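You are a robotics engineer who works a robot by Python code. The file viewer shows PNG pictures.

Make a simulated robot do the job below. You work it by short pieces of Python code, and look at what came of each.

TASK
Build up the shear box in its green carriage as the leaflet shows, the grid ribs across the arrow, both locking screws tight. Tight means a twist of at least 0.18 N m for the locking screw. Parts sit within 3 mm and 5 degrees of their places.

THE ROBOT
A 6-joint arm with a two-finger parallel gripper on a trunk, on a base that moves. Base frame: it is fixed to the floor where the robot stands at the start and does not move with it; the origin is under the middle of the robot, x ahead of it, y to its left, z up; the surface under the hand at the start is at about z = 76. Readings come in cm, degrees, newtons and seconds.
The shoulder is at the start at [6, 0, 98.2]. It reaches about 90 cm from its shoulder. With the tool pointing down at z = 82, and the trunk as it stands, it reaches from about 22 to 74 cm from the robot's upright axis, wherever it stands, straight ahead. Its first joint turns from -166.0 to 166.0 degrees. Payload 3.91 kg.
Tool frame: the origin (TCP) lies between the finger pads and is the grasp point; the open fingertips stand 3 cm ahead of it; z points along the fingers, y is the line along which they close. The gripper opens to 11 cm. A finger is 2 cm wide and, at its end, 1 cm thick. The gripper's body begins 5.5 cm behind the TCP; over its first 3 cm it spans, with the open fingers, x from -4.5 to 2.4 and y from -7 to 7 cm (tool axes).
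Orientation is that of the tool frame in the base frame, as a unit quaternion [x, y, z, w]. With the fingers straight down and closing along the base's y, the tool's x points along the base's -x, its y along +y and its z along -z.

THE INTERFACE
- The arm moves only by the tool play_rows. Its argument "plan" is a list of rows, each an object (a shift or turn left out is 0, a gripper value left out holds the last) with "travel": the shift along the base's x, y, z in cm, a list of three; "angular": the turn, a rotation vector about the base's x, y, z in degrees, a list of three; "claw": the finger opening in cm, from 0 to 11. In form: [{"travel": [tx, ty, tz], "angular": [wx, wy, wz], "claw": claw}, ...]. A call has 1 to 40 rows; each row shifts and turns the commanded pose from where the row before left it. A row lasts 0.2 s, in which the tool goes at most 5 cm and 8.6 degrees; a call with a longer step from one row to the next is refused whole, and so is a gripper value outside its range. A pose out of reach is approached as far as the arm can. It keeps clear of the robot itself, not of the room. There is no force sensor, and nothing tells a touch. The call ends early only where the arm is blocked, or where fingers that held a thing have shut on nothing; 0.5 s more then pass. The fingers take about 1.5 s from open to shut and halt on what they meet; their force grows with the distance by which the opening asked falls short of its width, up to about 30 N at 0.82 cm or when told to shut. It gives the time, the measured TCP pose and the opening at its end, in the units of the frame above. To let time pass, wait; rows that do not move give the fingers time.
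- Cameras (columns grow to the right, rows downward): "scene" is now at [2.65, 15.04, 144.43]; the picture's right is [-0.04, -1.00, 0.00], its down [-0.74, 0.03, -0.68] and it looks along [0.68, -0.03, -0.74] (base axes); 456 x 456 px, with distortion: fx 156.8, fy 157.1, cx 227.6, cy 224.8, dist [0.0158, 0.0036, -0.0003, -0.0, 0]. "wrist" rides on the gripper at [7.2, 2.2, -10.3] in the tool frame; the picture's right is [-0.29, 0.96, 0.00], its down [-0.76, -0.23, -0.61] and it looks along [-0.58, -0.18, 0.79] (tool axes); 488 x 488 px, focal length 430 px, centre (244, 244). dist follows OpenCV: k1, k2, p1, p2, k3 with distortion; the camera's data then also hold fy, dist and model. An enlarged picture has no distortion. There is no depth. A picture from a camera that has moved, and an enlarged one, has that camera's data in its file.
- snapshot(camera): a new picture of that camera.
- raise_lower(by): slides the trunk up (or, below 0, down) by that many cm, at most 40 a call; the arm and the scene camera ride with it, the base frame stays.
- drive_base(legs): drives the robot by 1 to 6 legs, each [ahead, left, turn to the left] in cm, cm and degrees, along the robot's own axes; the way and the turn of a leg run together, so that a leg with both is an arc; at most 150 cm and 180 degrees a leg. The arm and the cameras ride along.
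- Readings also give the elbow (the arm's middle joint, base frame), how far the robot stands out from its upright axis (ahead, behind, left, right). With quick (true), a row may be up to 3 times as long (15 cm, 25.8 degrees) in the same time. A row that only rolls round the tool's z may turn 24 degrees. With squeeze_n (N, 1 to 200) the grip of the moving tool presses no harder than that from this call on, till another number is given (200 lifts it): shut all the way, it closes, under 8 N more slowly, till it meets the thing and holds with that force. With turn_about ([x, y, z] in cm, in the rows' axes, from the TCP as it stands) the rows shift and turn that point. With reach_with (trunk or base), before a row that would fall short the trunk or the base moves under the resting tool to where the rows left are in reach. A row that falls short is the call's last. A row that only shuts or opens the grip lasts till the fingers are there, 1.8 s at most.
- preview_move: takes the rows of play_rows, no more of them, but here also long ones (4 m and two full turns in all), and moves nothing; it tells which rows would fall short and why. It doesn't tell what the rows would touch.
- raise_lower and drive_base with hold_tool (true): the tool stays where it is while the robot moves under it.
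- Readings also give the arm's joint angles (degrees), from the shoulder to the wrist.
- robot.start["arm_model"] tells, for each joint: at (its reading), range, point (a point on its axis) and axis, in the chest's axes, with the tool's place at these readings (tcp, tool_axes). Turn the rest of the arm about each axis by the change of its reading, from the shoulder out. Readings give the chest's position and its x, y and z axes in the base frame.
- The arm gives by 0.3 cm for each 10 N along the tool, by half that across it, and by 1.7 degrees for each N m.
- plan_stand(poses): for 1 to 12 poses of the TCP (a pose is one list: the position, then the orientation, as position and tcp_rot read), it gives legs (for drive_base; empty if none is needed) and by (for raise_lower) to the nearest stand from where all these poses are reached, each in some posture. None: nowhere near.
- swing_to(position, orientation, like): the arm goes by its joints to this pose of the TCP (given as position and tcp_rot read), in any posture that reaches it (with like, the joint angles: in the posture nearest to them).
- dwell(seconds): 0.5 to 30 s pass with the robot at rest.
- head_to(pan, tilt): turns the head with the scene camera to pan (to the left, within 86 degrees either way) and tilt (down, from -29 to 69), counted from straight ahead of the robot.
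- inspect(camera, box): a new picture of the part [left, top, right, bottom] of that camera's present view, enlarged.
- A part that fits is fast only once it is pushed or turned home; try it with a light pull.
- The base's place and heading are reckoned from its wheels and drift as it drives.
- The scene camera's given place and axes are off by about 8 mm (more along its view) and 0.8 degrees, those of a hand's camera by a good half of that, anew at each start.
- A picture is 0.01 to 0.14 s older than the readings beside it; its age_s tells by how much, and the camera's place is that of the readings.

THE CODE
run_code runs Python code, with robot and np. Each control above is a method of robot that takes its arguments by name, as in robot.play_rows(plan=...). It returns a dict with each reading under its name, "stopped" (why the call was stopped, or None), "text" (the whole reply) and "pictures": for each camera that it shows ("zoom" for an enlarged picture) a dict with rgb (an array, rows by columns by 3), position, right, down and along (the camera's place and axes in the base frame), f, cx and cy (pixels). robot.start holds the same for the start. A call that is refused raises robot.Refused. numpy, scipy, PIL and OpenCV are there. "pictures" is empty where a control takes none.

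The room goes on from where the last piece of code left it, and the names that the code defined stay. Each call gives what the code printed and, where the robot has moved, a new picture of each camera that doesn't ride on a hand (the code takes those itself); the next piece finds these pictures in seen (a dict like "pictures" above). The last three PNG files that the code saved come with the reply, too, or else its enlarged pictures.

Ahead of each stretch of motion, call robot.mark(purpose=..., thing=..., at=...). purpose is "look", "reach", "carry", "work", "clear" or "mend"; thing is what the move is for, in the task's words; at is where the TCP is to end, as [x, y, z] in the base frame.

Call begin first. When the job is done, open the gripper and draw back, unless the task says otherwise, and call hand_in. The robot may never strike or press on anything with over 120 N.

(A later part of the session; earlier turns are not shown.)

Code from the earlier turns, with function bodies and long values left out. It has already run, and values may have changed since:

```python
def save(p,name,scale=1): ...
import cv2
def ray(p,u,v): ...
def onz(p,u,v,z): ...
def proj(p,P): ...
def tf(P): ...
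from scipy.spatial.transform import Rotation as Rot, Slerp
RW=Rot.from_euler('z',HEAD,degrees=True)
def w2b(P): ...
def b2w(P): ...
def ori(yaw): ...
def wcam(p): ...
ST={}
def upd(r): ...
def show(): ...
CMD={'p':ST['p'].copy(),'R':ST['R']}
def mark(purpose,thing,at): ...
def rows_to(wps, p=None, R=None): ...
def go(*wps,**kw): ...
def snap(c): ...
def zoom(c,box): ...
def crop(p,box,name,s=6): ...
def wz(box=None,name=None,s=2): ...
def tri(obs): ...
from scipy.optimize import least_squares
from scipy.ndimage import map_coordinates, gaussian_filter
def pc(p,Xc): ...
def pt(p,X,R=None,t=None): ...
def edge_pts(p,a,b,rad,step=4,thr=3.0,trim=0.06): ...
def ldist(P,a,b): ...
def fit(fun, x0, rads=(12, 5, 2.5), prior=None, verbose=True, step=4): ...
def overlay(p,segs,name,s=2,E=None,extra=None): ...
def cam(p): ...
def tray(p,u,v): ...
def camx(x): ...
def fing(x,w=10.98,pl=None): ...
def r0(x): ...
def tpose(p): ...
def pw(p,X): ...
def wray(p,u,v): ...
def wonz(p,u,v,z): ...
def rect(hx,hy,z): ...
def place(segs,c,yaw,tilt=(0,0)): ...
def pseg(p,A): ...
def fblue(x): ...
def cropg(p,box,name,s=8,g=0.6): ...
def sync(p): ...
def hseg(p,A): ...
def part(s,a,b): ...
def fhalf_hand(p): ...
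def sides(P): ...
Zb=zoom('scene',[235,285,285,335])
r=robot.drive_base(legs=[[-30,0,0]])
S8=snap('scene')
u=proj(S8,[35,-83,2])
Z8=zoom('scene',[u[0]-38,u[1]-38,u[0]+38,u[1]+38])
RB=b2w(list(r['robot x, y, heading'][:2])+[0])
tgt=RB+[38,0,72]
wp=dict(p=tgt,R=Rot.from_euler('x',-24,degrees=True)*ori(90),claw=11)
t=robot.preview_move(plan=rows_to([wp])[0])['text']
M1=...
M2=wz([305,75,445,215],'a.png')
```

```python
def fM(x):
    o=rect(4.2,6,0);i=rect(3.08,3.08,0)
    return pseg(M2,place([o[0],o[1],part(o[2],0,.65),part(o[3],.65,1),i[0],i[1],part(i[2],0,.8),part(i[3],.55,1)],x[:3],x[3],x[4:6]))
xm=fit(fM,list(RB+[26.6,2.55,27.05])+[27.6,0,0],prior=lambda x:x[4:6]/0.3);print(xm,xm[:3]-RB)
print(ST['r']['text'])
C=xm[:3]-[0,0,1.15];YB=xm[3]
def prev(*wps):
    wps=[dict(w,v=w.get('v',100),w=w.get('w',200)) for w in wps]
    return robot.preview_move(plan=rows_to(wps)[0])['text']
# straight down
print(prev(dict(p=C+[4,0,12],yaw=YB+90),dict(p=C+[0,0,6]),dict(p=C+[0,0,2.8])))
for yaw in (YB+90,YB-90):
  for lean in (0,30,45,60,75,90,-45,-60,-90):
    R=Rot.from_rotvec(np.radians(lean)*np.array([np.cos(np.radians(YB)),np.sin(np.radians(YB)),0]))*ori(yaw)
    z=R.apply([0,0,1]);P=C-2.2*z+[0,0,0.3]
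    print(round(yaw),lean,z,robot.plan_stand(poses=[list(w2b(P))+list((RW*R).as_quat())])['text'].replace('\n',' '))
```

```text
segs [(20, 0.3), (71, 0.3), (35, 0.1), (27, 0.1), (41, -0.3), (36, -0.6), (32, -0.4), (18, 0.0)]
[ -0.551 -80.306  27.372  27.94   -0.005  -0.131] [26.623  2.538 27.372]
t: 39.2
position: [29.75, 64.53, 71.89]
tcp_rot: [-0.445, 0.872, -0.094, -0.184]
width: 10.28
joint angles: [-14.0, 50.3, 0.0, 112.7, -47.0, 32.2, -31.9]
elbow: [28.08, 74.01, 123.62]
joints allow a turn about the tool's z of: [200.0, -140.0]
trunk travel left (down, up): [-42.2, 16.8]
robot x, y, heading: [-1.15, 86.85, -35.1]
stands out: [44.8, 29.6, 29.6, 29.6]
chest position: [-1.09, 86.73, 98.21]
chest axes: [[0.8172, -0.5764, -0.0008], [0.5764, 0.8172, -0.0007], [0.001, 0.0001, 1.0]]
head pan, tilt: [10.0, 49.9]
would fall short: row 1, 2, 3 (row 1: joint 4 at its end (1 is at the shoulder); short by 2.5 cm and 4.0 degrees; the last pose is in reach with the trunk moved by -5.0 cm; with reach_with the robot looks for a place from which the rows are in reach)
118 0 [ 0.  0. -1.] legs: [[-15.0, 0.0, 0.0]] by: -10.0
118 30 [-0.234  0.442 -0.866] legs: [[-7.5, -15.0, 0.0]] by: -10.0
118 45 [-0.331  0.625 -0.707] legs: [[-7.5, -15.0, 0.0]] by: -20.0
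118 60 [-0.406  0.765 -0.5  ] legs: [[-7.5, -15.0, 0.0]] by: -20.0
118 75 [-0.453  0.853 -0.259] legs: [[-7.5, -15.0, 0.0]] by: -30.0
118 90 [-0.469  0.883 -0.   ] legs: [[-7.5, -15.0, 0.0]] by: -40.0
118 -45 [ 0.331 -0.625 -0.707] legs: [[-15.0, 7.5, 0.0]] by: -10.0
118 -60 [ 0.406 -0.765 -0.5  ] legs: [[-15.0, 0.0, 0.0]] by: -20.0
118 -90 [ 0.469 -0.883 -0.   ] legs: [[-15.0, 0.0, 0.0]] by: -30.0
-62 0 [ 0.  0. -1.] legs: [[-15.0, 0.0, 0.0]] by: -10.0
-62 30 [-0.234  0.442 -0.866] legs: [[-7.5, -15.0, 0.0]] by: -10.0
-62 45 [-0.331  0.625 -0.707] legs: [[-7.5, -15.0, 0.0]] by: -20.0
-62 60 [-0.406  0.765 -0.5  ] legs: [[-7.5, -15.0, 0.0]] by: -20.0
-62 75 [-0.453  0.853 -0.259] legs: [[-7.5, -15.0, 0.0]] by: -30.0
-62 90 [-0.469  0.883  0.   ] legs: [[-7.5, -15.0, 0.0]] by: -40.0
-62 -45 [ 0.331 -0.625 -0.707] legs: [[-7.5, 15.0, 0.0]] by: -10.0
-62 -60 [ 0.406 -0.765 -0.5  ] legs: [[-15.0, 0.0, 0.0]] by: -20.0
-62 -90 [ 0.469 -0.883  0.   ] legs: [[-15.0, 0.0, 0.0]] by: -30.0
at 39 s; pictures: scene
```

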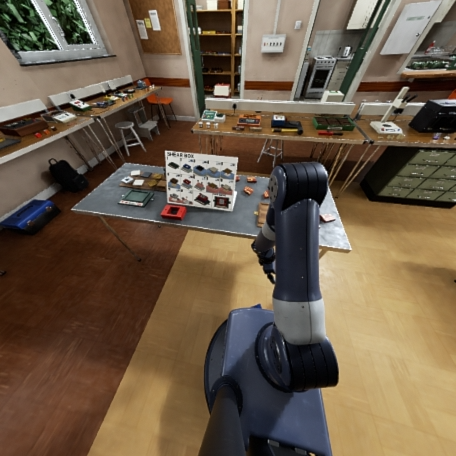

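```python
AM=robot.start['arm_model']
def fk(q):
    R=Rot.identity();t=np.zeros(3);pts=[]
    for i in range(7):
        P=np.array(AM['point'][i]);pts.append(R.apply(P)+t)
        Ri=Rot.from_rotvec(np.radians(q[i]-AM['at'][i])*np.array(AM['axis'][i]))
        t=R.apply(P-Ri.apply(P))+t;R=R*Ri
    return R.apply(AM['tcp'])+t,R*Rot.from_matrix(np.array(AM['tool_axes']).T),np.array(pts)
def chest():
    r=ST['r'];return RW.inv()*Rot.from_matrix(np.array(r['chest axes']).T),b2w(r['chest position'])
def ikpath(wps,q0=None,ch=None,p=None,R=None,every=3):
    Rc,tc=ch or chest();q=np.array(ST['r']['joint angles'] if q0 is None else q0,float)
    p=CMD['p'].copy() if p is None else np.array(p,float);R=CMD['R'] if R is None else R
    rows,_,_=rows_to(wps,p,R);idx=[0,1,3,4,5,6]
    for k,row in enumerate(rows):
        p=p+RW.inv().apply(row['travel']);R=Rot.from_rotvec(np.radians(RW.inv().apply(row['angular'])))*R
        def res(y):
            qq=q.copy();qq[idx]=y;a,B,_=fk(qq);return np.concatenate([Rc.apply(a)+tc-p,np.degrees((Rc*B*R.inv()).as_rotvec())*.3])
        so=least_squares(res,q[idx]);q[idx]=so.x
        if k%every==0 or k==len(rows)-1:
            pts=Rc.apply(fk(q)[2])+tc;print(k,np.round(p,1),np.round(q[idx]),'elbow',np.round(pts[3],1),'wrist',np.round(pts[5],1),round(so.cost,2))
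    return q
def lean(yaw,th): return ori(yaw)*Rot.from_euler('y',th,degrees=True)   # th>0: camera on top
mark('mend','blue lower half',ST['p']-[0,0,20])
r=robot.raise_lower(by=-20);upd(r);show();CMD['p']=ST['p'].copy();CMD['R']=ST['R']
M3=wz(None,'a.png')
RG=lean(YB-90,45);zg=RG.apply([0,0,1]);print(zg,RG.apply([1,0,0]))
PG=C+[0,0,0.45]-2.1*zg;print(PG,PG+3*zg)
wps=[dict(p=PG-5*zg+[0,0,4],R=RG),dict(p=PG,v=2)]
ikpath(wps)
print(robot.preview_move(plan=rows_to(wps)[0])['text'])
```

```text
t 42.3 p [ 10.87 -82.83  51.9 ] yaw,ry,rx [ 89.93  -0.   -23.75] w 11.01 stopped None J [-14.1, 50.3, 0.0, 112.8, -47.2, 32.2, -31.7]
[-0.331  0.625 -0.707] [-0.331  0.625  0.707]
[  0.145 -81.618  28.157] [ -0.849 -79.744  26.035]
0 [ 10.4 -82.9  51.1] [-14.  52. 110. -41.  35. -31.] elbow [  5.  -76.4 102.8] wrist [ 11.9 -74.7  69.8] 0.0
3 [  9.1 -83.2  48.7] [-10.  58. 104. -25.  42. -28.] elbow [  7.7 -77.5  99.8] wrist [ 15.  -76.1  66.9] 0.0
6 [  7.7 -83.5  46.2] [ -5.  64.  98. -13.  48. -22.] elbow [ 10.1 -79.9  96.8] wrist [ 17.3 -79.1  63.8] 0.0
9 [  6.3 -83.8  43.8] [  1.  70.  95.  -2.  51. -15.] elbow [ 11.9 -83.3  93.7] wrist [ 18.2 -83.4  60.5] 0.0
12 [  5.  -84.1  41.4] [ 8. 75. 92.  9. 52. -9.] elbow [ 12.8 -87.6  90.7] wrist [ 17.3 -88.1  57.2] 0.0
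15 [  3.6 -84.4  38.9] [16. 80. 92. 19. 50. -3.] elbow [ 12.8 -92.3  87.7] wrist [ 14.6 -92.8  54.1] 0.0
18 [  2.3 -84.6  36.5] [24. 84. 93. 31. 47. -0.] elbow [ 11.8 -97.2  84.8] wrist [ 10.3 -96.6  51.1] 0.0
21 [  1.1 -83.5  32.7] [25. 91. 91. 39. 43. -2.] elbow [ 12.  -98.1  80.6] wrist [  7.9 -96.3  47.2] 0.0
24 [  0.1 -81.6  28.2] [23. 98. 87. 44. 41. -5.] elbow [ 12.6 -96.7  75.8] wrist [  6.9 -94.4  42.7] 0.0
would fall short: row 25 (row 25: the arm would meet the robot's body; short by 0.4 cm and 0.0 degrees; no clear posture reaches the last pose from here; it does with the base -10.0 cm ahead and 0.0 to the left; it does with the tool turned by [1.0, 10.0, 11.0] degrees about the base axes; with reach_with the robot looks for a place from which the rows are in reach)
at 42 s; pictures: scene, a.png
```

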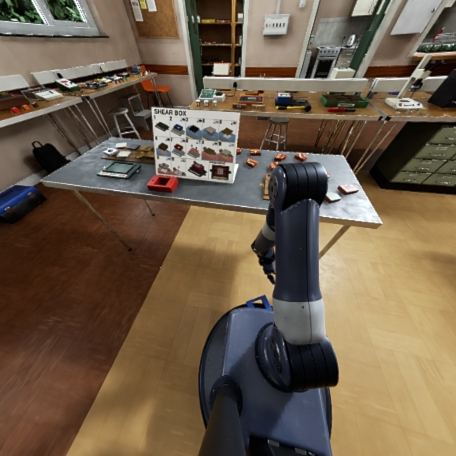

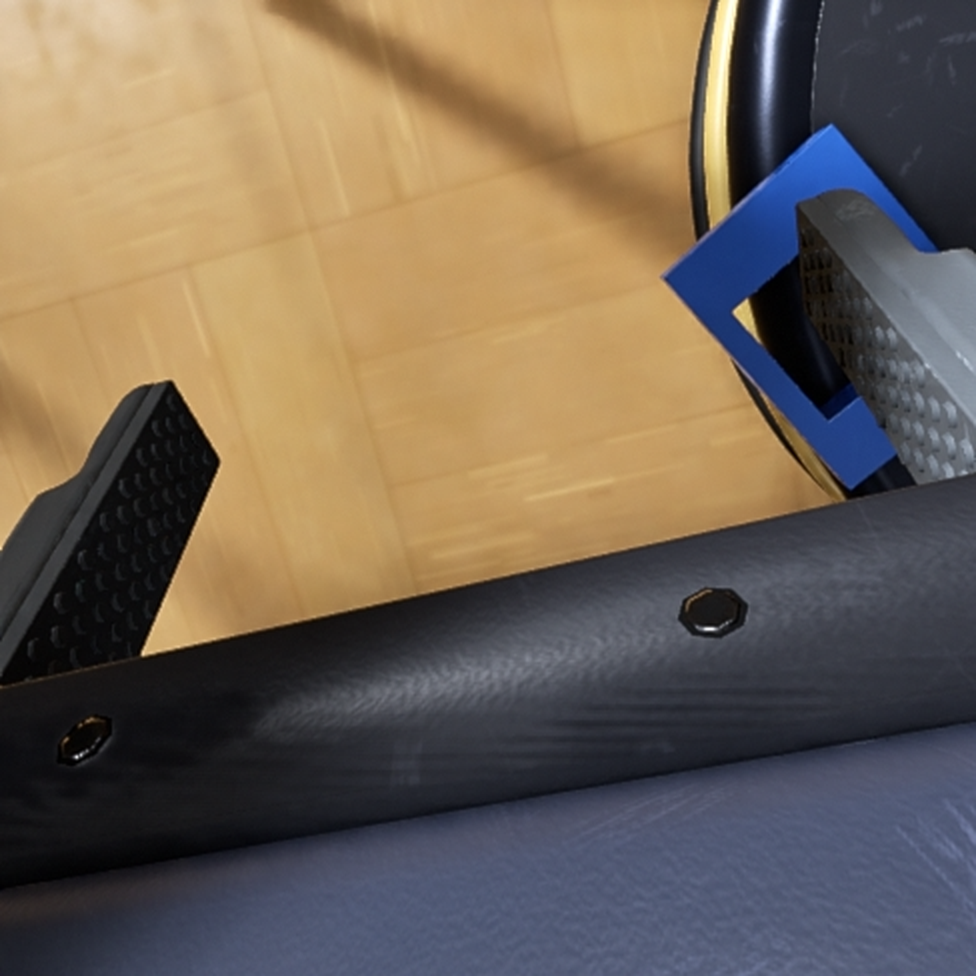

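```python
mark('mend','blue lower half',PG)
go(dict(p=PG-5*zg+[0,0,2.5],R=RG))
M4=wz(None,'a.png')
def fM4(x):
    o=rect(4.2,6,0);i=rect(3.08,3.08,0)
    return pseg(M4,place(o+i,x[:3],x[3],x[4:6]))
overlay(M4,fM4(xm),'a.png')
```

```text
t 47.4 p [  1.8  -84.59  34.18] yaw,ry,rx [-69.33  19.23  41.72] w 11.01 stopped None J [26.5, 88.4, 0.0, 91.9, 36.5, 44.9, -0.7]
at 47 s; pictures: scene, a.png
```

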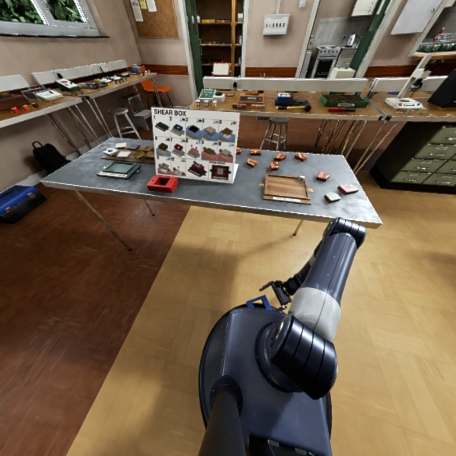

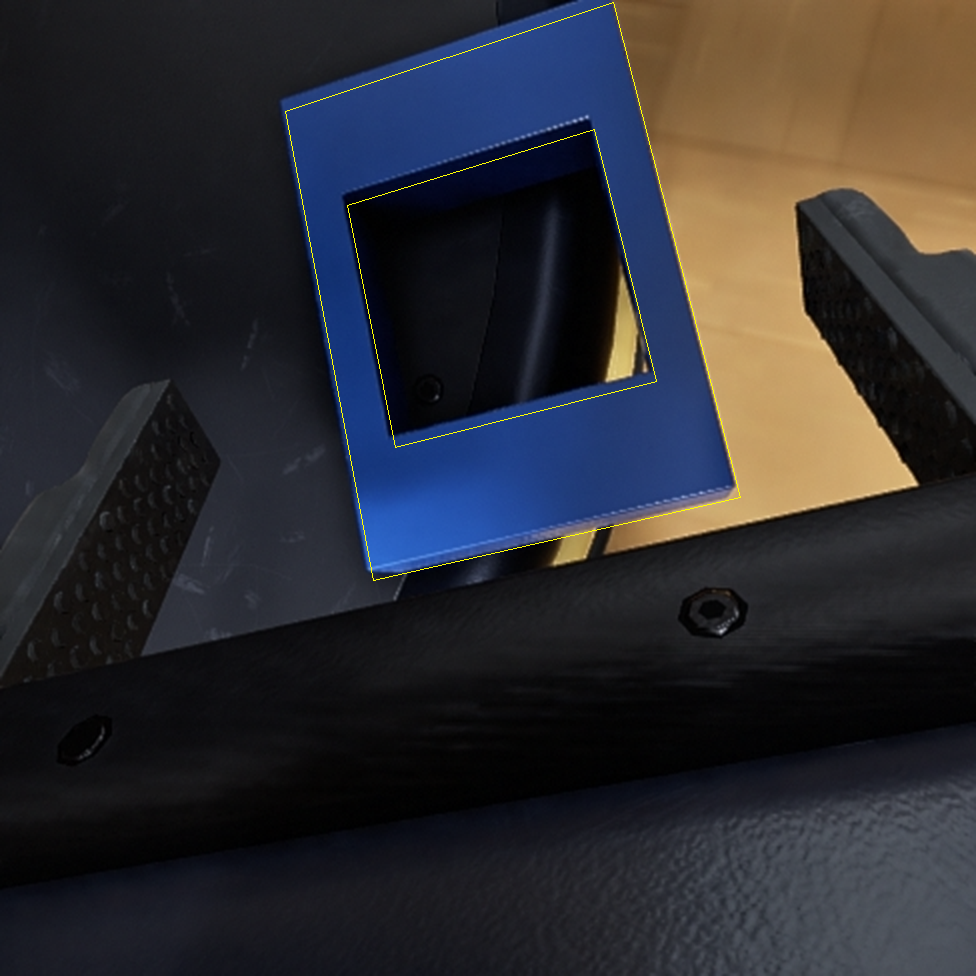

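```python
xm4=fit(fM4,xm,prior=lambda x:x[4:6]/0.3);print(xm4)
sync(M4)
C=xm4[:3]-[0,0,1.15];YB=xm4[3];ax=np.array([-np.sin(np.radians(YB)),np.cos(np.radians(YB)),0])
for th in (45,35,25):
    R=lean(YB-90,th);z=R.apply([0,0,1])
    for h in (0.7,0.9,1.1,1.3,1.5):
        tip=C+[0,0,h-1.15]+ax*0.7*np.tan(np.radians(th))
        print(th,h,robot.preview_move(plan=rows_to([dict(p=tip-3*z,R=R,v=2)])[0])['text'][:110])
```

```text
segs [(41, -1.3), (57, 0.1), (35, 0.1), (53, 0.1), (30, -0.0), (29, -0.2), (29, -0.5), (28, -0.1)]
[ -0.721 -80.114  27.487  27.917   0.033   0.041]
45 0.7 would fall short: row 4 (row 4: the arm would meet the robot's body; short by 0.8 cm and 0.0 degrees; no clear
45 0.9 would fall short: row 4 (row 4: the arm would meet the robot's body; short by 0.5 cm and 0.0 degrees; no clear
45 1.1 would fall short: row 4 (row 4: the arm would meet the robot's body; short by 0.3 cm and 0.0 degrees; no clear
45 1.3 every row is in reach
45 1.5 every row is in reach
35 0.7 would fall short: row 4 (row 4: the arm would meet the robot's body; short by 0.6 cm and 1.0 degrees; no clear
35 0.9 would fall short: row 4 (row 4: the arm would meet the robot's body; short by 0.4 cm and 1.0 degrees; no clear
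35 1.1 every row is in reach
35 1.3 every row is in reach
35 1.5 every row is in reach
25 0.7 would fall short: row 4 (row 4: the arm would meet the robot's body; short by 0.4 cm and 1.0 degrees; no clear
25 0.9 every row is in reach
25 1.1 every row is in reach
25 1.3 every row is in reach
25 1.5 every row is in reach
at 47 s; pictures: scene
```

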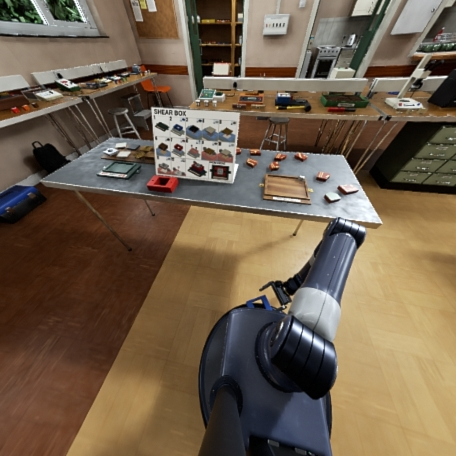

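```python
RG=lean(YB-90,45);zg=RG.apply([0,0,1]);PG=C+[0,0,0.15]+ax*0.7-3*zg
mark('mend','blue lower half',PG)
r=go(dict(p=PG,R=RG,v=1.6),dict(claw=0))
M5=wz(None,'a.png')
if not r['stopped'] and 8<r['width']<8.6:
    mark('mend','blue lower half',RB+[35,0,42])
    go(dict(p=PG+[0,0,3],v=1),dict(p=RB+[35,0,42],R=lean(-75,45),v=3))
    M6=wz(None,'b.png')
    wps=[dict(p=RB+[38,2,70],R=lean(-90,45))]
    ikpath(wps);print(robot.preview_move(plan=rows_to(wps)[0])['text'])
```

```text
t 50.0 p [  0.08 -81.49  28.66] yaw,ry,rx [-69.56  19.48  41.5 ] w 8.4 stopped None J [22.5, 97.5, 0.0, 87.9, 43.9, 40.9, -5.3]
t 52.1 p [  7.91 -83.02  42.42] yaw,ry,rx [-79.48  10.86  43.81] w 8.4 stopped None J [23.5, 74.8, 0.0, 97.8, 46.3, 49.6, 8.1]
0 [  8.2 -82.6  45.5] [ 23.  70. 101.  48.  51.  10.] elbow [  9.3 -95.8  93.6] wrist [ 11.5 -96.7  60. ] 0.0
3 [  9.3 -81.8  56. ] [ 23.  51. 109.  47.  57.  20.] elbow [  3.5 -93.1 103.2] wrist [ 11.2 -96.2  70.5] 0.0
6 [ 10.5 -81.1  66.5] [ 22.  33. 111.  46.  65.  36.] elbow [ -4.8 -89.5 110.2] wrist [ 10.9 -95.6  81. ] 0.0
7 [ 10.8 -80.8  70. ] [ 22.  28. 111.  45.  69.  41.] elbow [ -7.7 -88.2 111.8] wrist [ 10.8 -95.3  84.5] 0.0
every row is in reach
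at 52 s; pictures: scene, a.png, b.png
```

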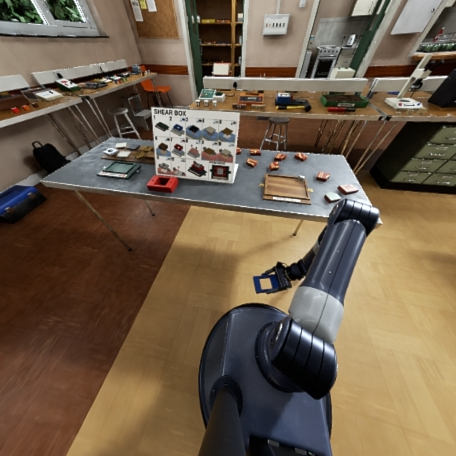

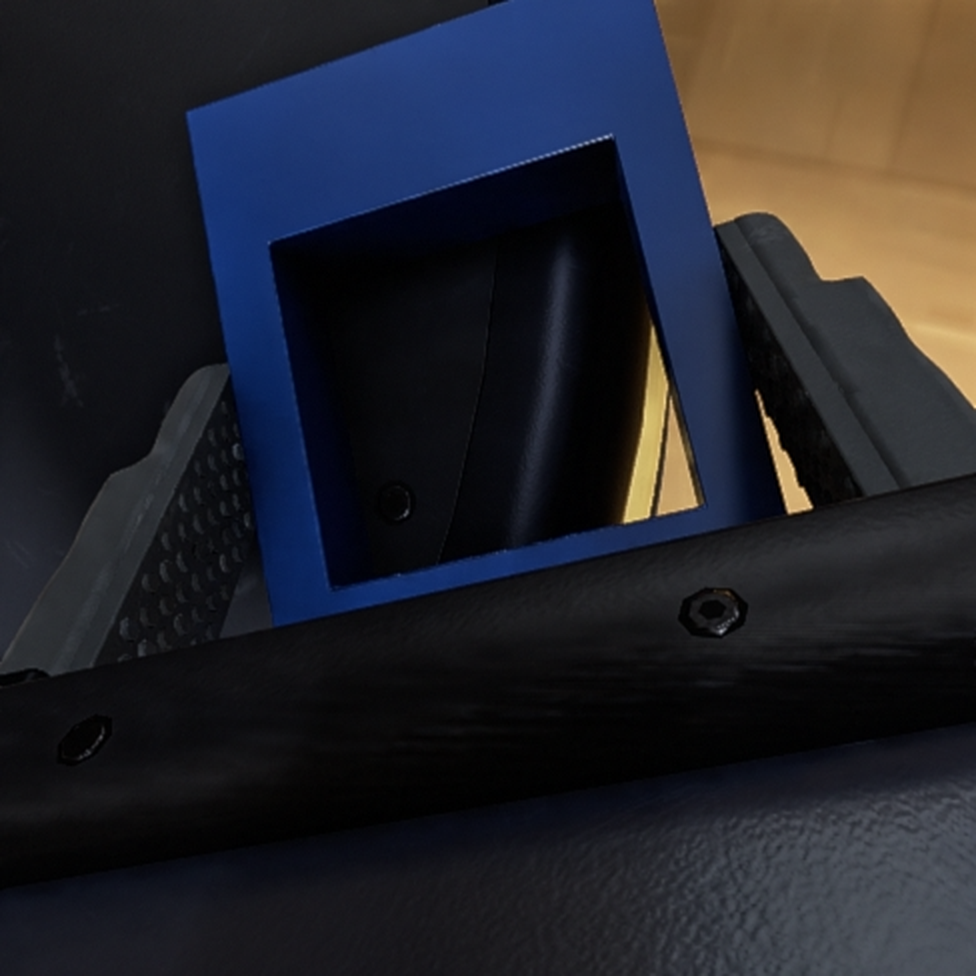

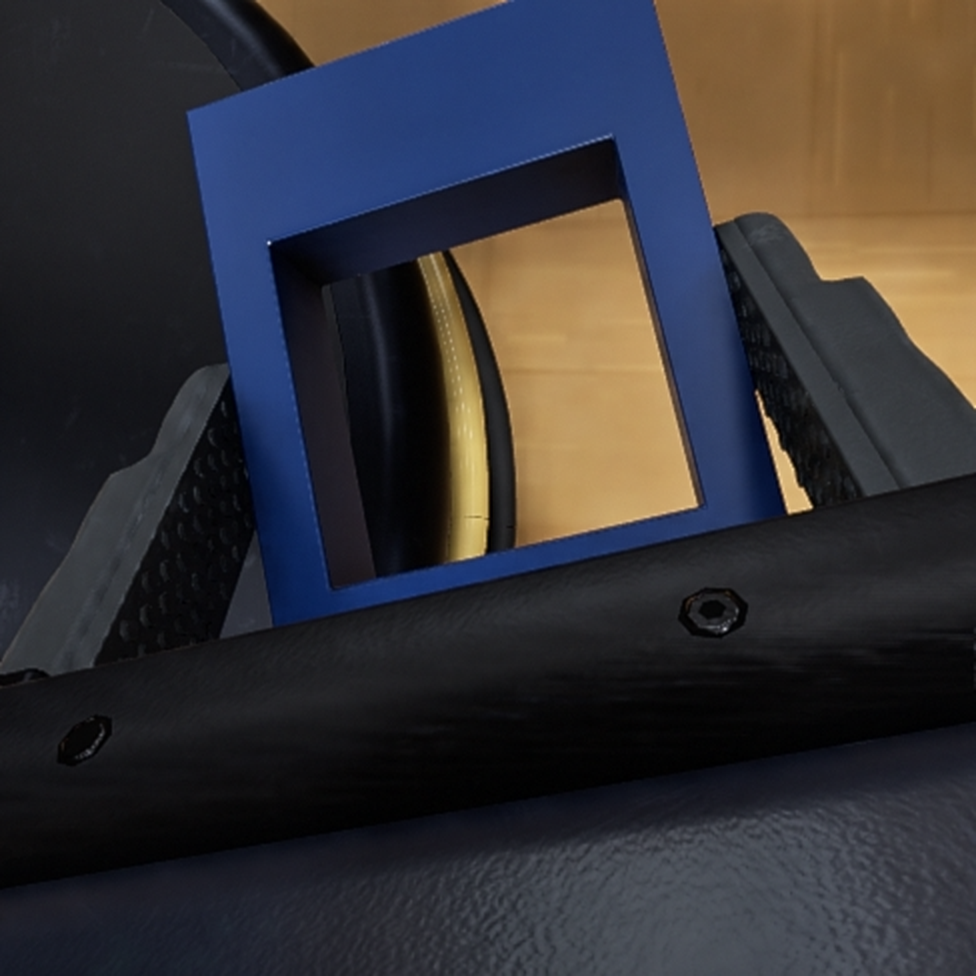

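```python
mark('mend','blue lower half',RB+[38,2,88])
r=go(dict(p=RB+[38,2,68],R=lean(-90,45),v=3.5))
if not r['stopped']:
    r=robot.raise_lower(by=20);upd(r);show()
if not r['stopped']:
    mark('carry','blue lower half',[39.5,9,88])
    r=robot.drive_base(legs=[[29.2,89.5,-0.6]]);upd(r);show()
RB=b2w(list(r['robot x, y, heading'][:2])+[0]);print(RB,r['robot x, y, heading'])
M7=wz(None,'a.png');sync(M7)
S9=snap('scene');save(S9,'b.png',2)
```

```text
t 54.1 p [ 10.9  -80.92  67.96] yaw,ry,rx [-90.14   0.46  44.92] w 8.4 stopped None J [21.8, 31.2, 0.0, 110.8, 45.6, 66.7, 38.9]
t 57.1 p [ 10.96 -80.9   88.07] yaw,ry,rx [-90.08   0.31  44.97] w 8.4 stopped None J [21.7, 31.3, 0.0, 110.8, 45.8, 66.6, 38.8]
t 62.1 p [39.05  9.87 87.94] yaw,ry,rx [-90.08   0.31  44.97] w 8.4 stopped None J [21.7, 31.3, 0.0, 110.8, 45.7, 66.7, 38.9]
[0.636 8.129 0.   ] [74.52, 144.5, -34.9]
at 62 s; pictures: scene, a.png, b.png
```

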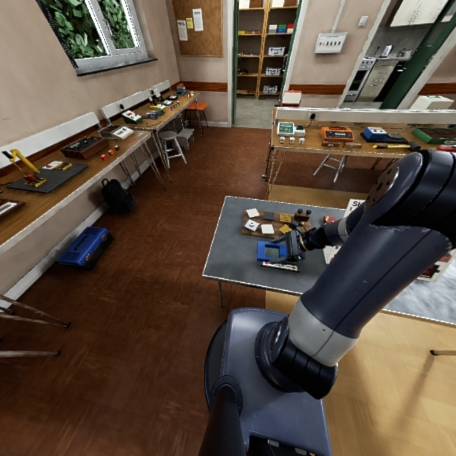

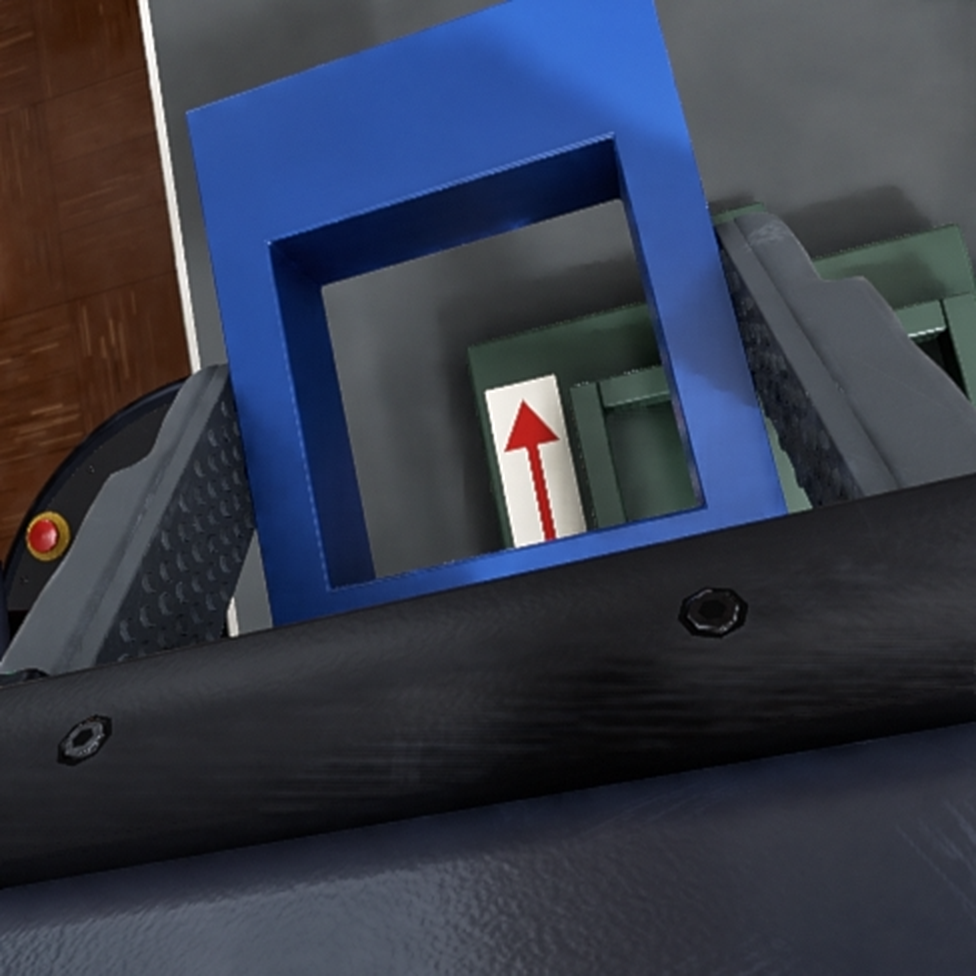

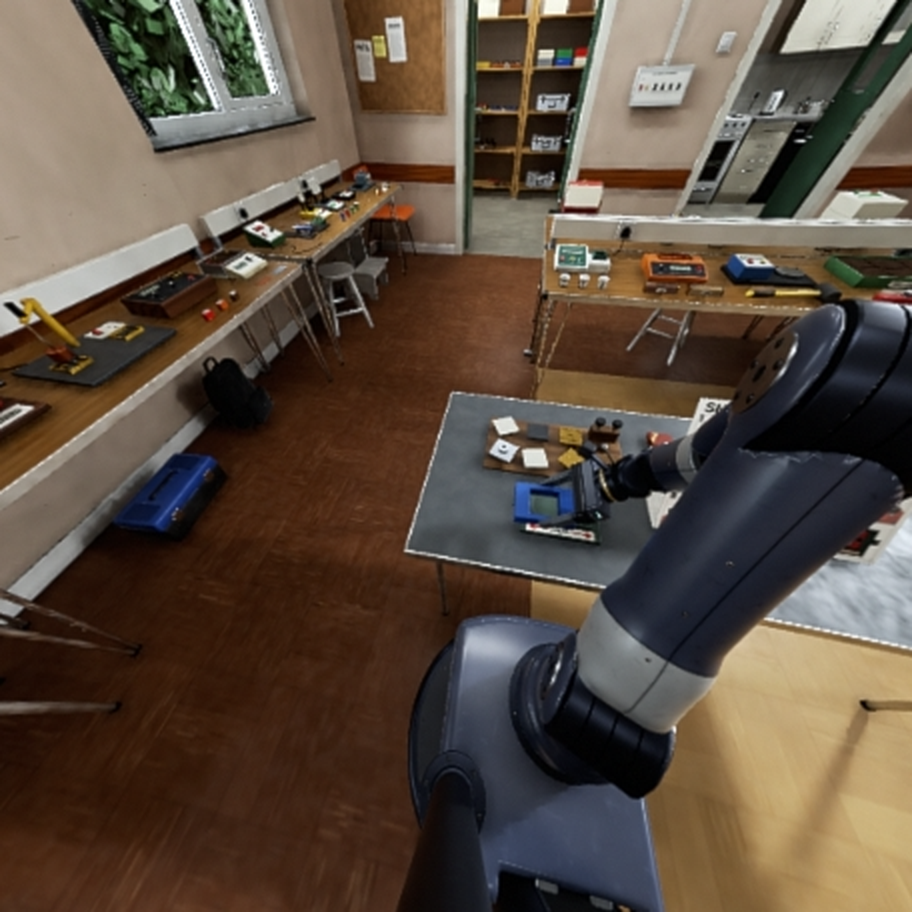

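```python
def tseg(p,A):
    U=pt(p,A.reshape(-1,3)).reshape(-1,2,2);return [(p,u[0],u[1]) for u in U]
def fit6(pics,segs,R,t,rads=(12,5,2.5),extra=(),pri=None,name=None):
    # pose of a model in the tool frame; segs: list or function of extra parameters
    def f(x):
        S=np.array(segs(x[6:]) if callable(segs) else segs);A=(Rot.from_rotvec(np.radians(x[3:6]))*R).apply(S.reshape(-1,3))+x[:3]
        return sum([tseg(p,A) for p in pics],[])
    x=fit(f,list(t)+[0,0,0]+list(extra),rads,prior=pri)
    if name: overlay(pics[0],f(x),name,E=fit.E)
    return Rot.from_rotvec(np.radians(x[3:6]))*R,x[:3],x[6:]
Ro=RG.inv()*Rot.from_euler('z',YB,degrees=True);to=RG.inv().apply(xm4[:3]-PG)
def sg(e):
    o=rect(4.2,6,0);i=rect(e[0]/2,e[0]/2,0);ib=rect(e[0]/2,e[0]/2,-e[1])
    return [part(o[1],.2,1),o[2],part(o[3],0,.8)]+i+[part(ib[1],.1,1),ib[2],part(ib[3],0,.9)]
Rh,th,e=fit6([M7],sg,Ro,to,extra=[6.16,2.3],name='a.png');print(th,to,e,(Rh*Ro.inv()).as_rotvec(degrees=True))
for uv,z in [((468,347),76.75),((958,224),76.75),((571,383),77.55),((603,407),77.55),((160,100),76),((190,360),76)]: print(wonz(M7,uv[0]/2,uv[1]/2,z))
print([np.round(onz(S9,*uv,76),1) for uv in [(202.5,275.5),(226,196)]])
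# object standing: its +y (far end) down, x along -/+x
Rnow=CMD['R']*Rh;print(Rnow.as_matrix())
Rst=Rot.from_euler('x',-90,degrees=True)
cen_t=th+Rh.apply([0,0,-1.15])
SP=np.array([42,24,76+6.0])
Rt=Rst*Rh.inv();Pt=SP-Rt.apply(cen_t);print(Pt,Rt.apply([0,0,1]))
wps=[dict(p=Pt+[0,0,4],R=Rt,w=7),dict(p=Pt,v=1)]
q=ikpath(wps);print(robot.preview_move(plan=rows_to(wps)[0])['text'])
arc=[dict(p=SP-2.2*lean(-90,a).apply([0,0,1]),R=lean(-90,a)) for a in np.linspace(-37.5,75,16)]
q=ikpath(arc,q0=q,p=Pt,R=Rt)
```

```text
segs [(51, 0.3), (37, 0.2), (58, -0.5), (44, 0.9), (29, -1.1), (42, 0.0), 0, (35, -0.4), (36, -0.1), (32, 0.1)]
[ 0.094 -0.097  1.727] [0.212 0.    1.798] [6.426 2.507] [-2.316  2.881 -0.765]
[37.157 15.035 76.75 ]
[50.38  14.808 76.75 ]
[39.849 13.061 77.55 ]
[40.535 12.212 77.55 ]
[28.54  26.271 76.   ]
[28.139 17.248 76.   ]
[array([28.2, 40.8, 76. ]), array([83.8, 40.9, 76. ])]
[[ 0.999  0.015 -0.032]
 [-0.016  0.999 -0.051]
 [ 0.032  0.051  0.998]]
[42.166 26.363 83.225] [-0.041 -0.741 -0.67 ]
0 [39.2 11.1 87.9] [ 17.  28. 112.  43.  61.  45.] elbow [ 21.    3.8 131.8] wrist [ 39.4  -1.6 104. ] 0.0
3 [39.9 14.6 87.8] [  0.  23. 112.  25.  49.  74.] elbow [ 18.5   8.  133. ] wrist [ 40.2   8.1 107.2] 0.0
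6 [40.6 18.2 87.6] [-17.  25. 107.  -1.  50. 109.] elbow [ 18.9  11.7 132.6] wrist [ 41.   18.7 108.1] 0.0
9 [41.3 21.7 87.4] [-31.  33.  98. -19.  64. 133.] elbow [ 21.6  16.8 130.6] wrist [ 41.9  29.1 106.5] 0.0
12 [41.9 25.2 87.3] [-40.  44.  85. -29.  83. 144.] elbow [ 24.6  23.1 126.5] wrist [ 42.7  38.7 102.7] 0.0
15 [42.2 26.4 85.2] [-42.  51.  81. -31.  87. 148.] elbow [ 26.2  25.9 123.7] wrist [43.  41.6 99. ] 0.0
17 [42.2 26.4 83.2] [-42.  53.  81. -31.  85. 149.] elbow [ 26.9  26.5 122.6] wrist [43.  41.6 97. ] 0.0
every row is in reach
0 [42.1 25.9 83.5] [-41.  50.  85. -30.  80. 147.] elbow [ 26.2  25.1 124.2] wrist [42.5 39.7 98.6] 0.0
3 [42.  24.8 84. ] [-35.  39.  94. -21.  61. 138.] elbow [ 23.9  19.9 128.4] wrist [ 42.   32.7 103. ] 0.0
6 [42.  24.  84.2] [-24.  32. 103.  -0.  45. 115.] elbow [ 22.4  15.  130.6] wrist [ 42.   24.  104.7] 0.0
9 [42.  23.2 84. ] [-11.  32. 108.  35.  40.  74.] elbow [ 23.3  11.4 130.8] wrist [ 42.   15.3 103. ] 0.0
12 [42.  22.4 83.6] [  1.  39. 110.  63.  52.  40.] elbow [ 27.5   7.9 128.5] wrist [42.   8.  98.1] 0.0
15 [42.  22.  82.8] [  9.  52. 108.  75.  72.  21.] elbow [ 33.3   4.2 123.3] wrist [42.   3.  90.7] 0.0
16 [42.  21.9 82.6] [ 10.  57. 107.  77.  78.  17.] elbow [ 35.2   3.2 120.9] wrist [42.   2.1 87.9] 0.0
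at 62 s; pictures: scene, a.png
```

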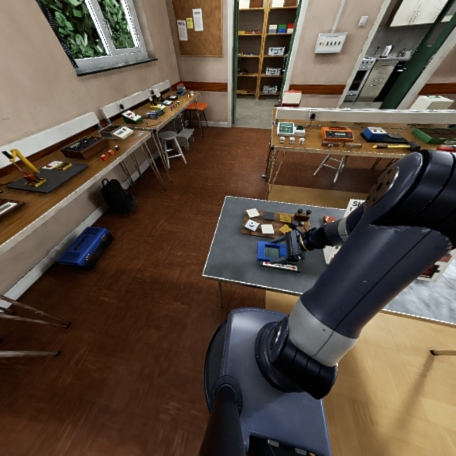

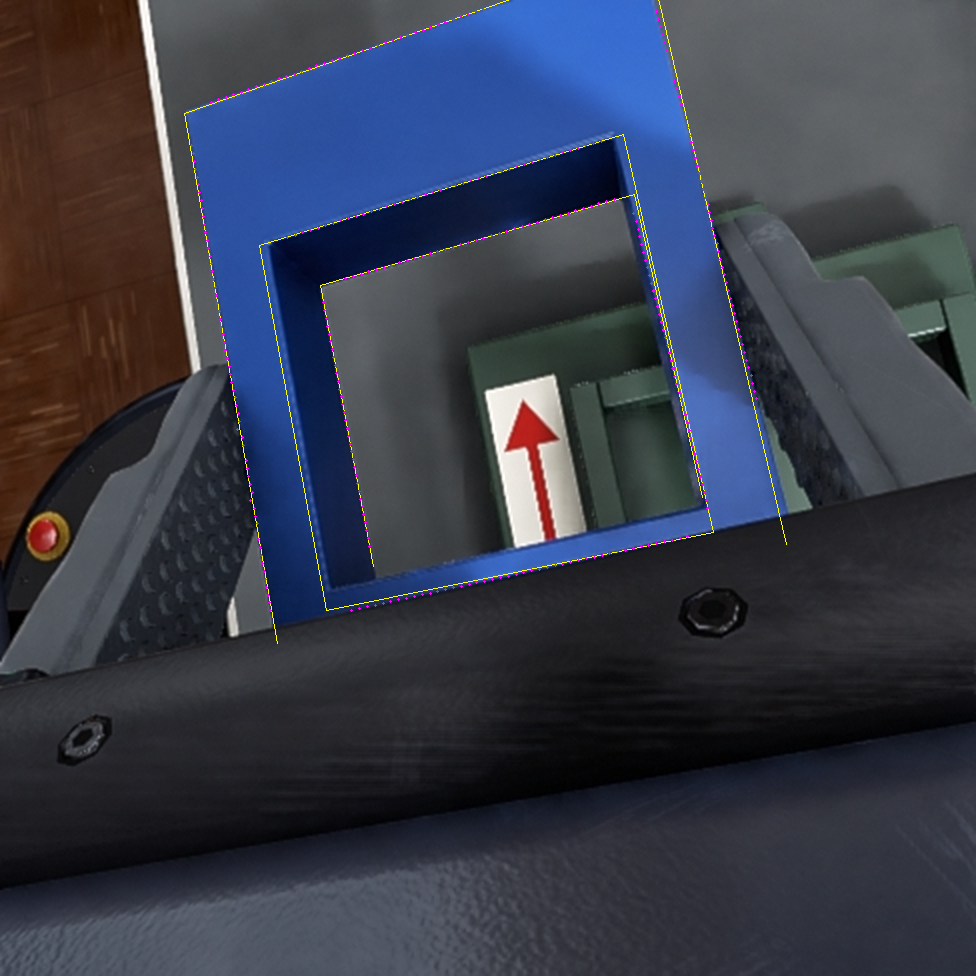

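```python
def hmask(p):
    if 'mask' not in p:
        H,Wd=p['rgb'].shape[:2];m=np.zeros((H,Wd),np.uint8);s=p['f']/430
        P=np.array([[-50,354.3],[538,227.2],[538,600],[-50,600]]);P=(P-244)*s+[p['cx'],p['cy']]
        cv2.fillConvexPoly(m,np.round(P).astype(np.int32),1)
        w=p.get('w')
        if w is not None:
            for sg_ in(-1,1):
                for (z0,z1,t,hx) in((3,0.5,1.0,1.0),(1.2,-5,1.7,1.15)):
                    V=np.array([[x,sg_*(w/2+y),z] for x in(-hx,hx) for y in(0,t) for z in(z0,z1)])
                    cv2.fillConvexPoly(m,cv2.convexHull(np.round(pt(p,V)).astype(np.int32)),1)
        for V in p.get('occ',[]): cv2.fillConvexPoly(m,cv2.convexHull(np.round(pt(p,V)).astype(np.int32)),1)
        p['mask']=cv2.dilate(m,np.ones((7,7),np.uint8))
    return p['mask']
def edge_pts(p,a,b,rad,step=4,thr=2.5,trim=0.05):
    if 'sm' not in p: p['sm']=gaussian_filter(np.sqrt(np.asarray(p['rgb'],float)*255+200),(0.7,0.7,0))
    im=p['sm'];a=np.array(a,float);b=np.array(b,float);L=np.linalg.norm(b-a)
    if L<3: return np.zeros((0,2))
    t=(b-a)/L;nn=np.array([-t[1],t[0]]);ss=np.arange(trim*L,L*(1-trim),step);o=np.arange(-rad-1,rad+1.01,0.25)
    Cc=a+ss[:,None]*t;Cc=Cc[(Cc.min(1)>3)&(Cc[:,0]<im.shape[1]-3)&(Cc[:,1]<im.shape[0]-3)]
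    m=hmask(p) if 'tp' in p else np.zeros(im.shape[:2],np.uint8)
    Cc=Cc[m[Cc[:,1].astype(int),Cc[:,0].astype(int)]==0]
    if not len(Cc): return np.zeros((0,2))
    P=Cc[:,None,None,:]+o[None,:,None,None]*nn+np.arange(-2,2.1,1)[None,None,:,None]*t-0.5
    pr=np.stack([map_coordinates(im[...,k],[P[...,1],P[...,0]],order=1,mode='nearest').mean(2) for k in range(3)],2)
    mm=map_coordinates(m,[P[:,3:-3,2,1],P[:,3:-3,2,0]],order=0,mode='nearest')
    G=np.linalg.norm(pr[:,6:]-pr[:,:-6],axis=2)/1.5*(1-mm);oo=o[3:-3];out=[]
    for c,g in zip(Cc,G):
        pk=np.where((g[1:-1]>=g[:-2])&(g[1:-1]>g[2:])&(g[1:-1]>thr)&(g[:-2]>0)&(g[2:]>0))[0]+1
        if not len(pk): continue
        i=pk[np.argmax(np.sqrt(g[pk])*np.exp(-0.7*(oo[pk]/rad)**2))]
        den=g[i-1]-2*g[i]+g[i+1];d=0.5*(g[i-1]-g[i+1])/den if den<0 else 0
        out.append(c+nn*(oo[i]+0.25*d))
    return np.array(out).reshape(-1,2)
_wz=wz
def wz(box=None,name=None,s=2):
    p=_wz(box,name,s);p['w']=ST['w'];return p
M7['w']=8.4;M6['w']=8.4
Rh,th,e=fit6([M7,M6],sg,Ro,to,rads=(7,4,2),extra=[6.16,2.3],name='a.png');print(th,to,e,(Rh*Ro.inv()).as_rotvec(degrees=True))
```

```text
segs [(34, 0.3), (38, 0.1), (34, 0.1), (44, -0.1), (43, 0.4), (41, -0.2), (40, 0.2), (33, -0.4), (36, 0.1), (31, -0.1), (34, -0.1), (38, -0.3), (33, -0.4), (44, 0.0), (43, -0.1), (41, -0.1), (40, 0.5), (33, -0.1), (36, 0.1), (26, -0.6)]
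[ 0.238 -0.034  1.921] [0.212 0.    1.798] [6.163 2.304] [0.006 0.033 0.098]
at 62 s; pictures: a.png
```

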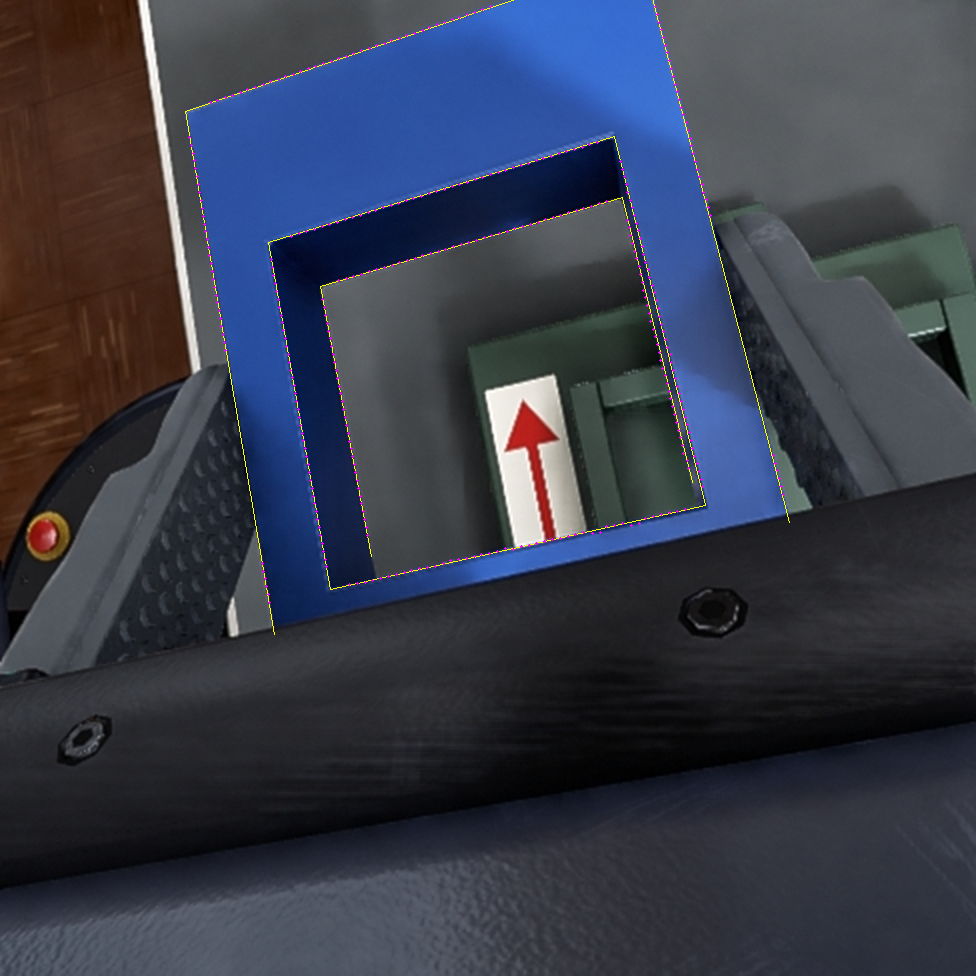

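```python
cen_t=th+Rh.apply([0,0,-1.15])
SP=np.array([43,24,75.9+6.0])
Rt=Rst*Rh.inv();Pt=SP-Rt.apply(cen_t);print(Pt,Rt.apply([0,0,1]))
mark('mend','blue lower half',Pt)
go(dict(p=Pt+[0,0,2.5],R=Rt,w=7),dict(p=Pt+[0,0,.6],v=1),dict(p=Pt,v=.3))
M8=wz(None,'a.png');print(tpose(M8)[1])
def sz(P,half=38,name=None,s=2):
    u=proj(S9,P);Z=zoom('scene',[u[0]-half,u[1]-half,u[0]+half,u[1]+half])
    if name: save(Z,name,s)
    return Z
Z=sz(SP,name='b.png')
```

```text
[43.034 26.341 83.426] [ 0.    -0.708 -0.707]
t 66.4 p [43.1  26.43 83.37] yaw,ry,rx [-89.76  -0.34 -44.62] w 8.4 stopped None J [-41.6, 51.1, 0.0, 82.5, -32.1, 81.3, 147.0]
[43.11  26.383 83.355]
at 66 s; pictures: scene, a.png, b.png
```

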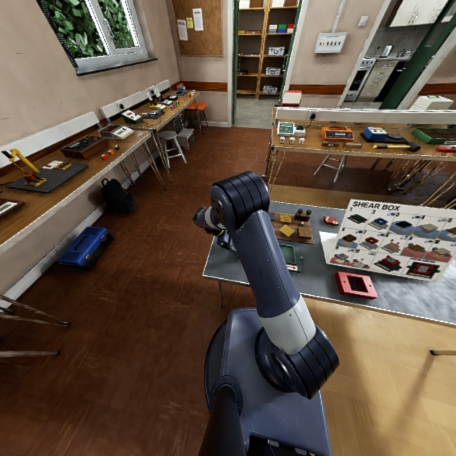

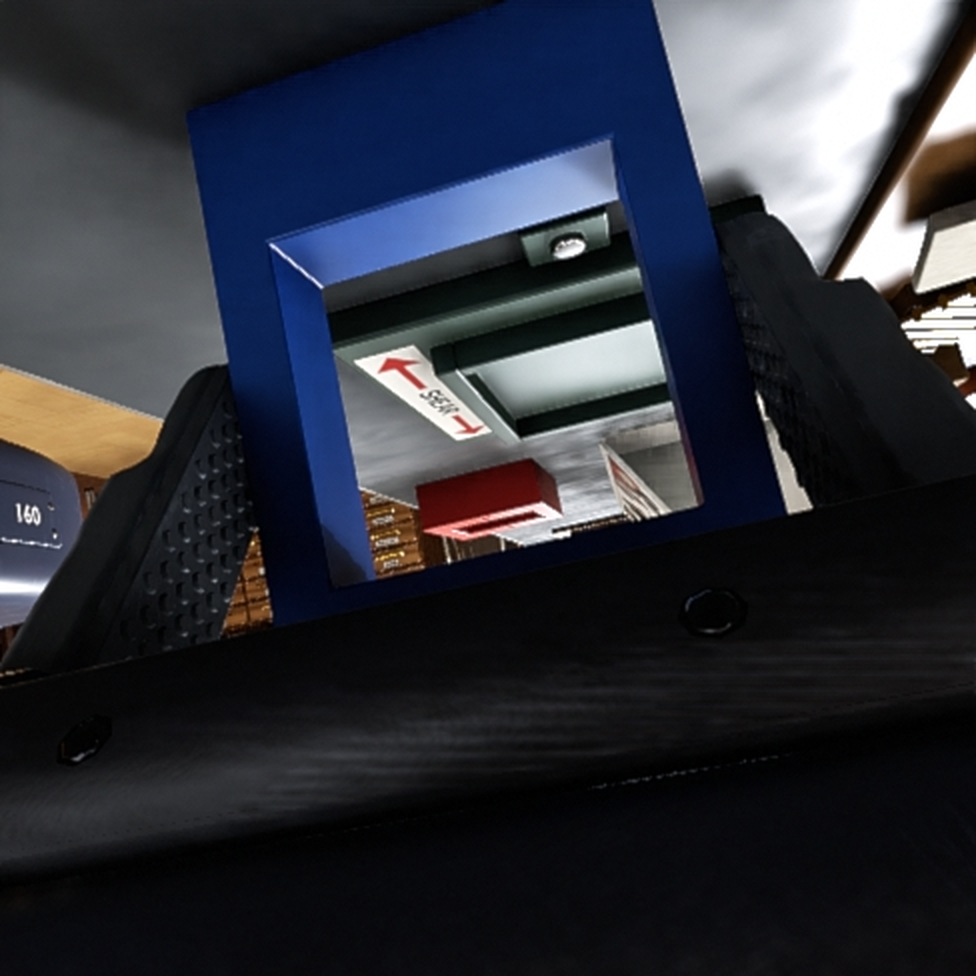

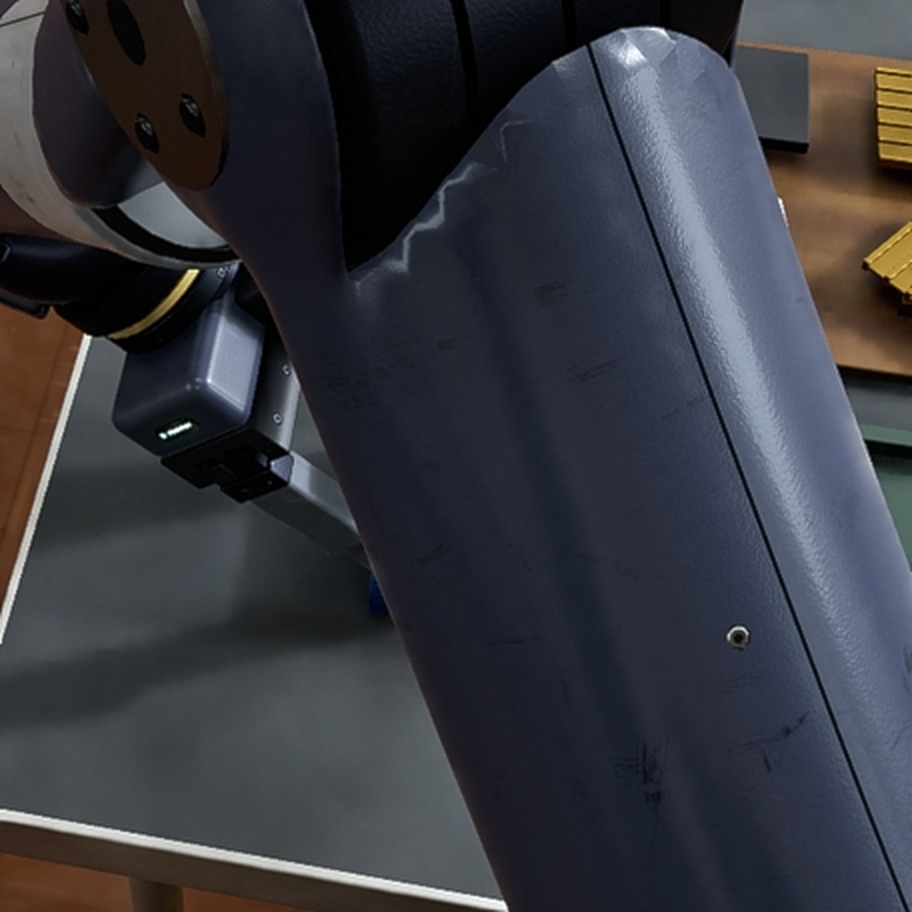

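```python
def wtri(obs):
    A=np.zeros((3,3));b=np.zeros(3);L=[]
    for p,u,v in obs:
        o,d=wray(p,u/2,v/2);d=d/np.linalg.norm(d);M=np.eye(3)-np.outer(d,d);A+=M;b+=M@o;L.append((o,M))
    X=np.linalg.solve(A,b);return X,[round(float(np.linalg.norm(M@(X-o))),3) for o,M in L]
for a,b in [((486,390),(354,361)),((554,374),(414,344)),((571,383),(439,373))]: print(wtri([(M7,*a),(M8,*b)]))
M9=wz([155,95,345,285]);cropg(M9,(0,0,488,488),'a.png',2,0.55)
```

```text
(array([37.506, 13.564, 77.133]), [0.03, 0.03])
(array([39.475, 13.526, 77.101]), [0.056, 0.056])
(array([39.94 , 12.93 , 78.028]), [0.059, 0.059])
at 66 s; pictures: a.png
```

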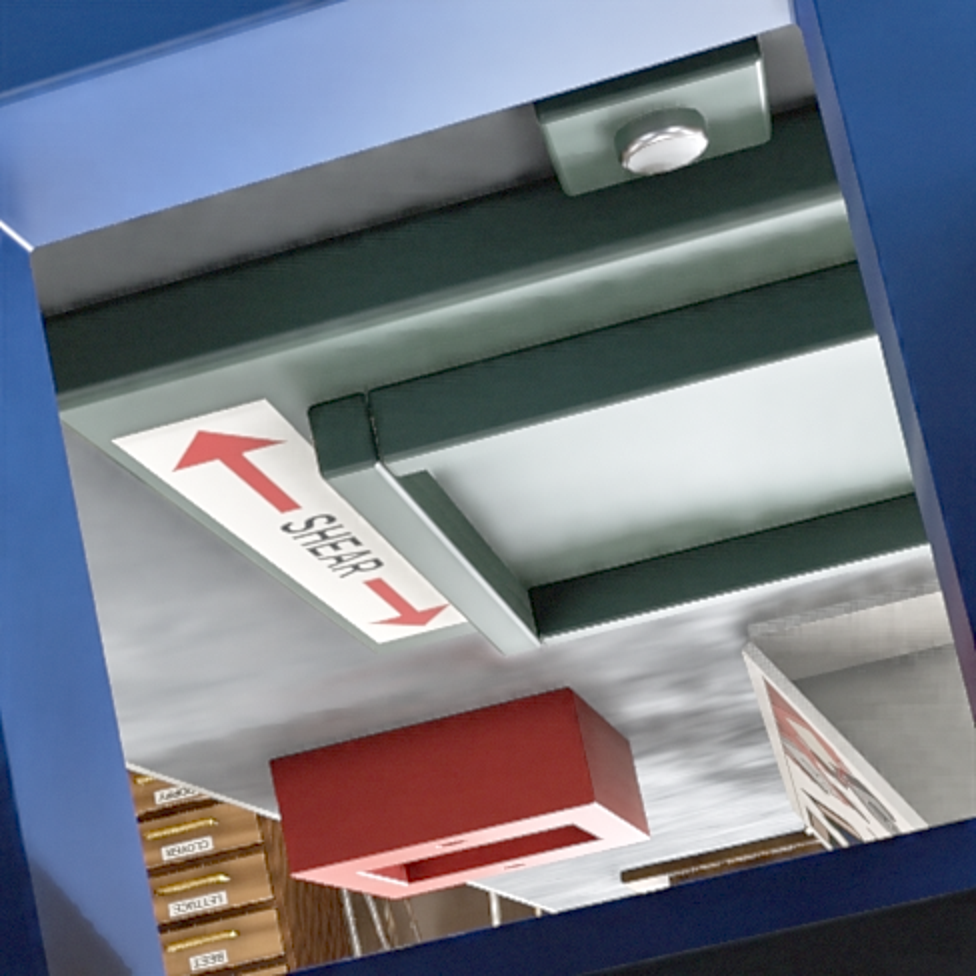

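```python
def wony(p,u,v,y):
    o,d=wray(p,u/2,v/2);return o+d*(y-o[1])/d[1]
for uv,y in [((300,248),14.85),((310,337),14.85),((308,408),12.93),((322,477),12.93),((600,331),12.85),((615,402),12.85),((530,588),-0.1),((540,640),-0.1)]: print(wony(M9,*uv,y))
for uv in [(271,762),(570,688),(592,801),(291,876)]: print(wony(M9,*uv,-16.3))
```

```text
[40.564 14.85  75.959]
[40.466 14.85  77.026]
[39.871 12.93  77.181]
[39.867 12.93  78.08 ]
[43.577 12.85  77.184]
[43.562 12.85  78.091]
[40.46  -0.1   77.088]
[40.435 -0.1   78.061]
[ 30.847 -16.3    76.176]
[ 38.891 -16.3    76.149]
[ 38.817 -16.3    79.089]
[ 30.777 -16.3    79.2  ]
at 66 s; pictures: none, as the robot has not moved
```

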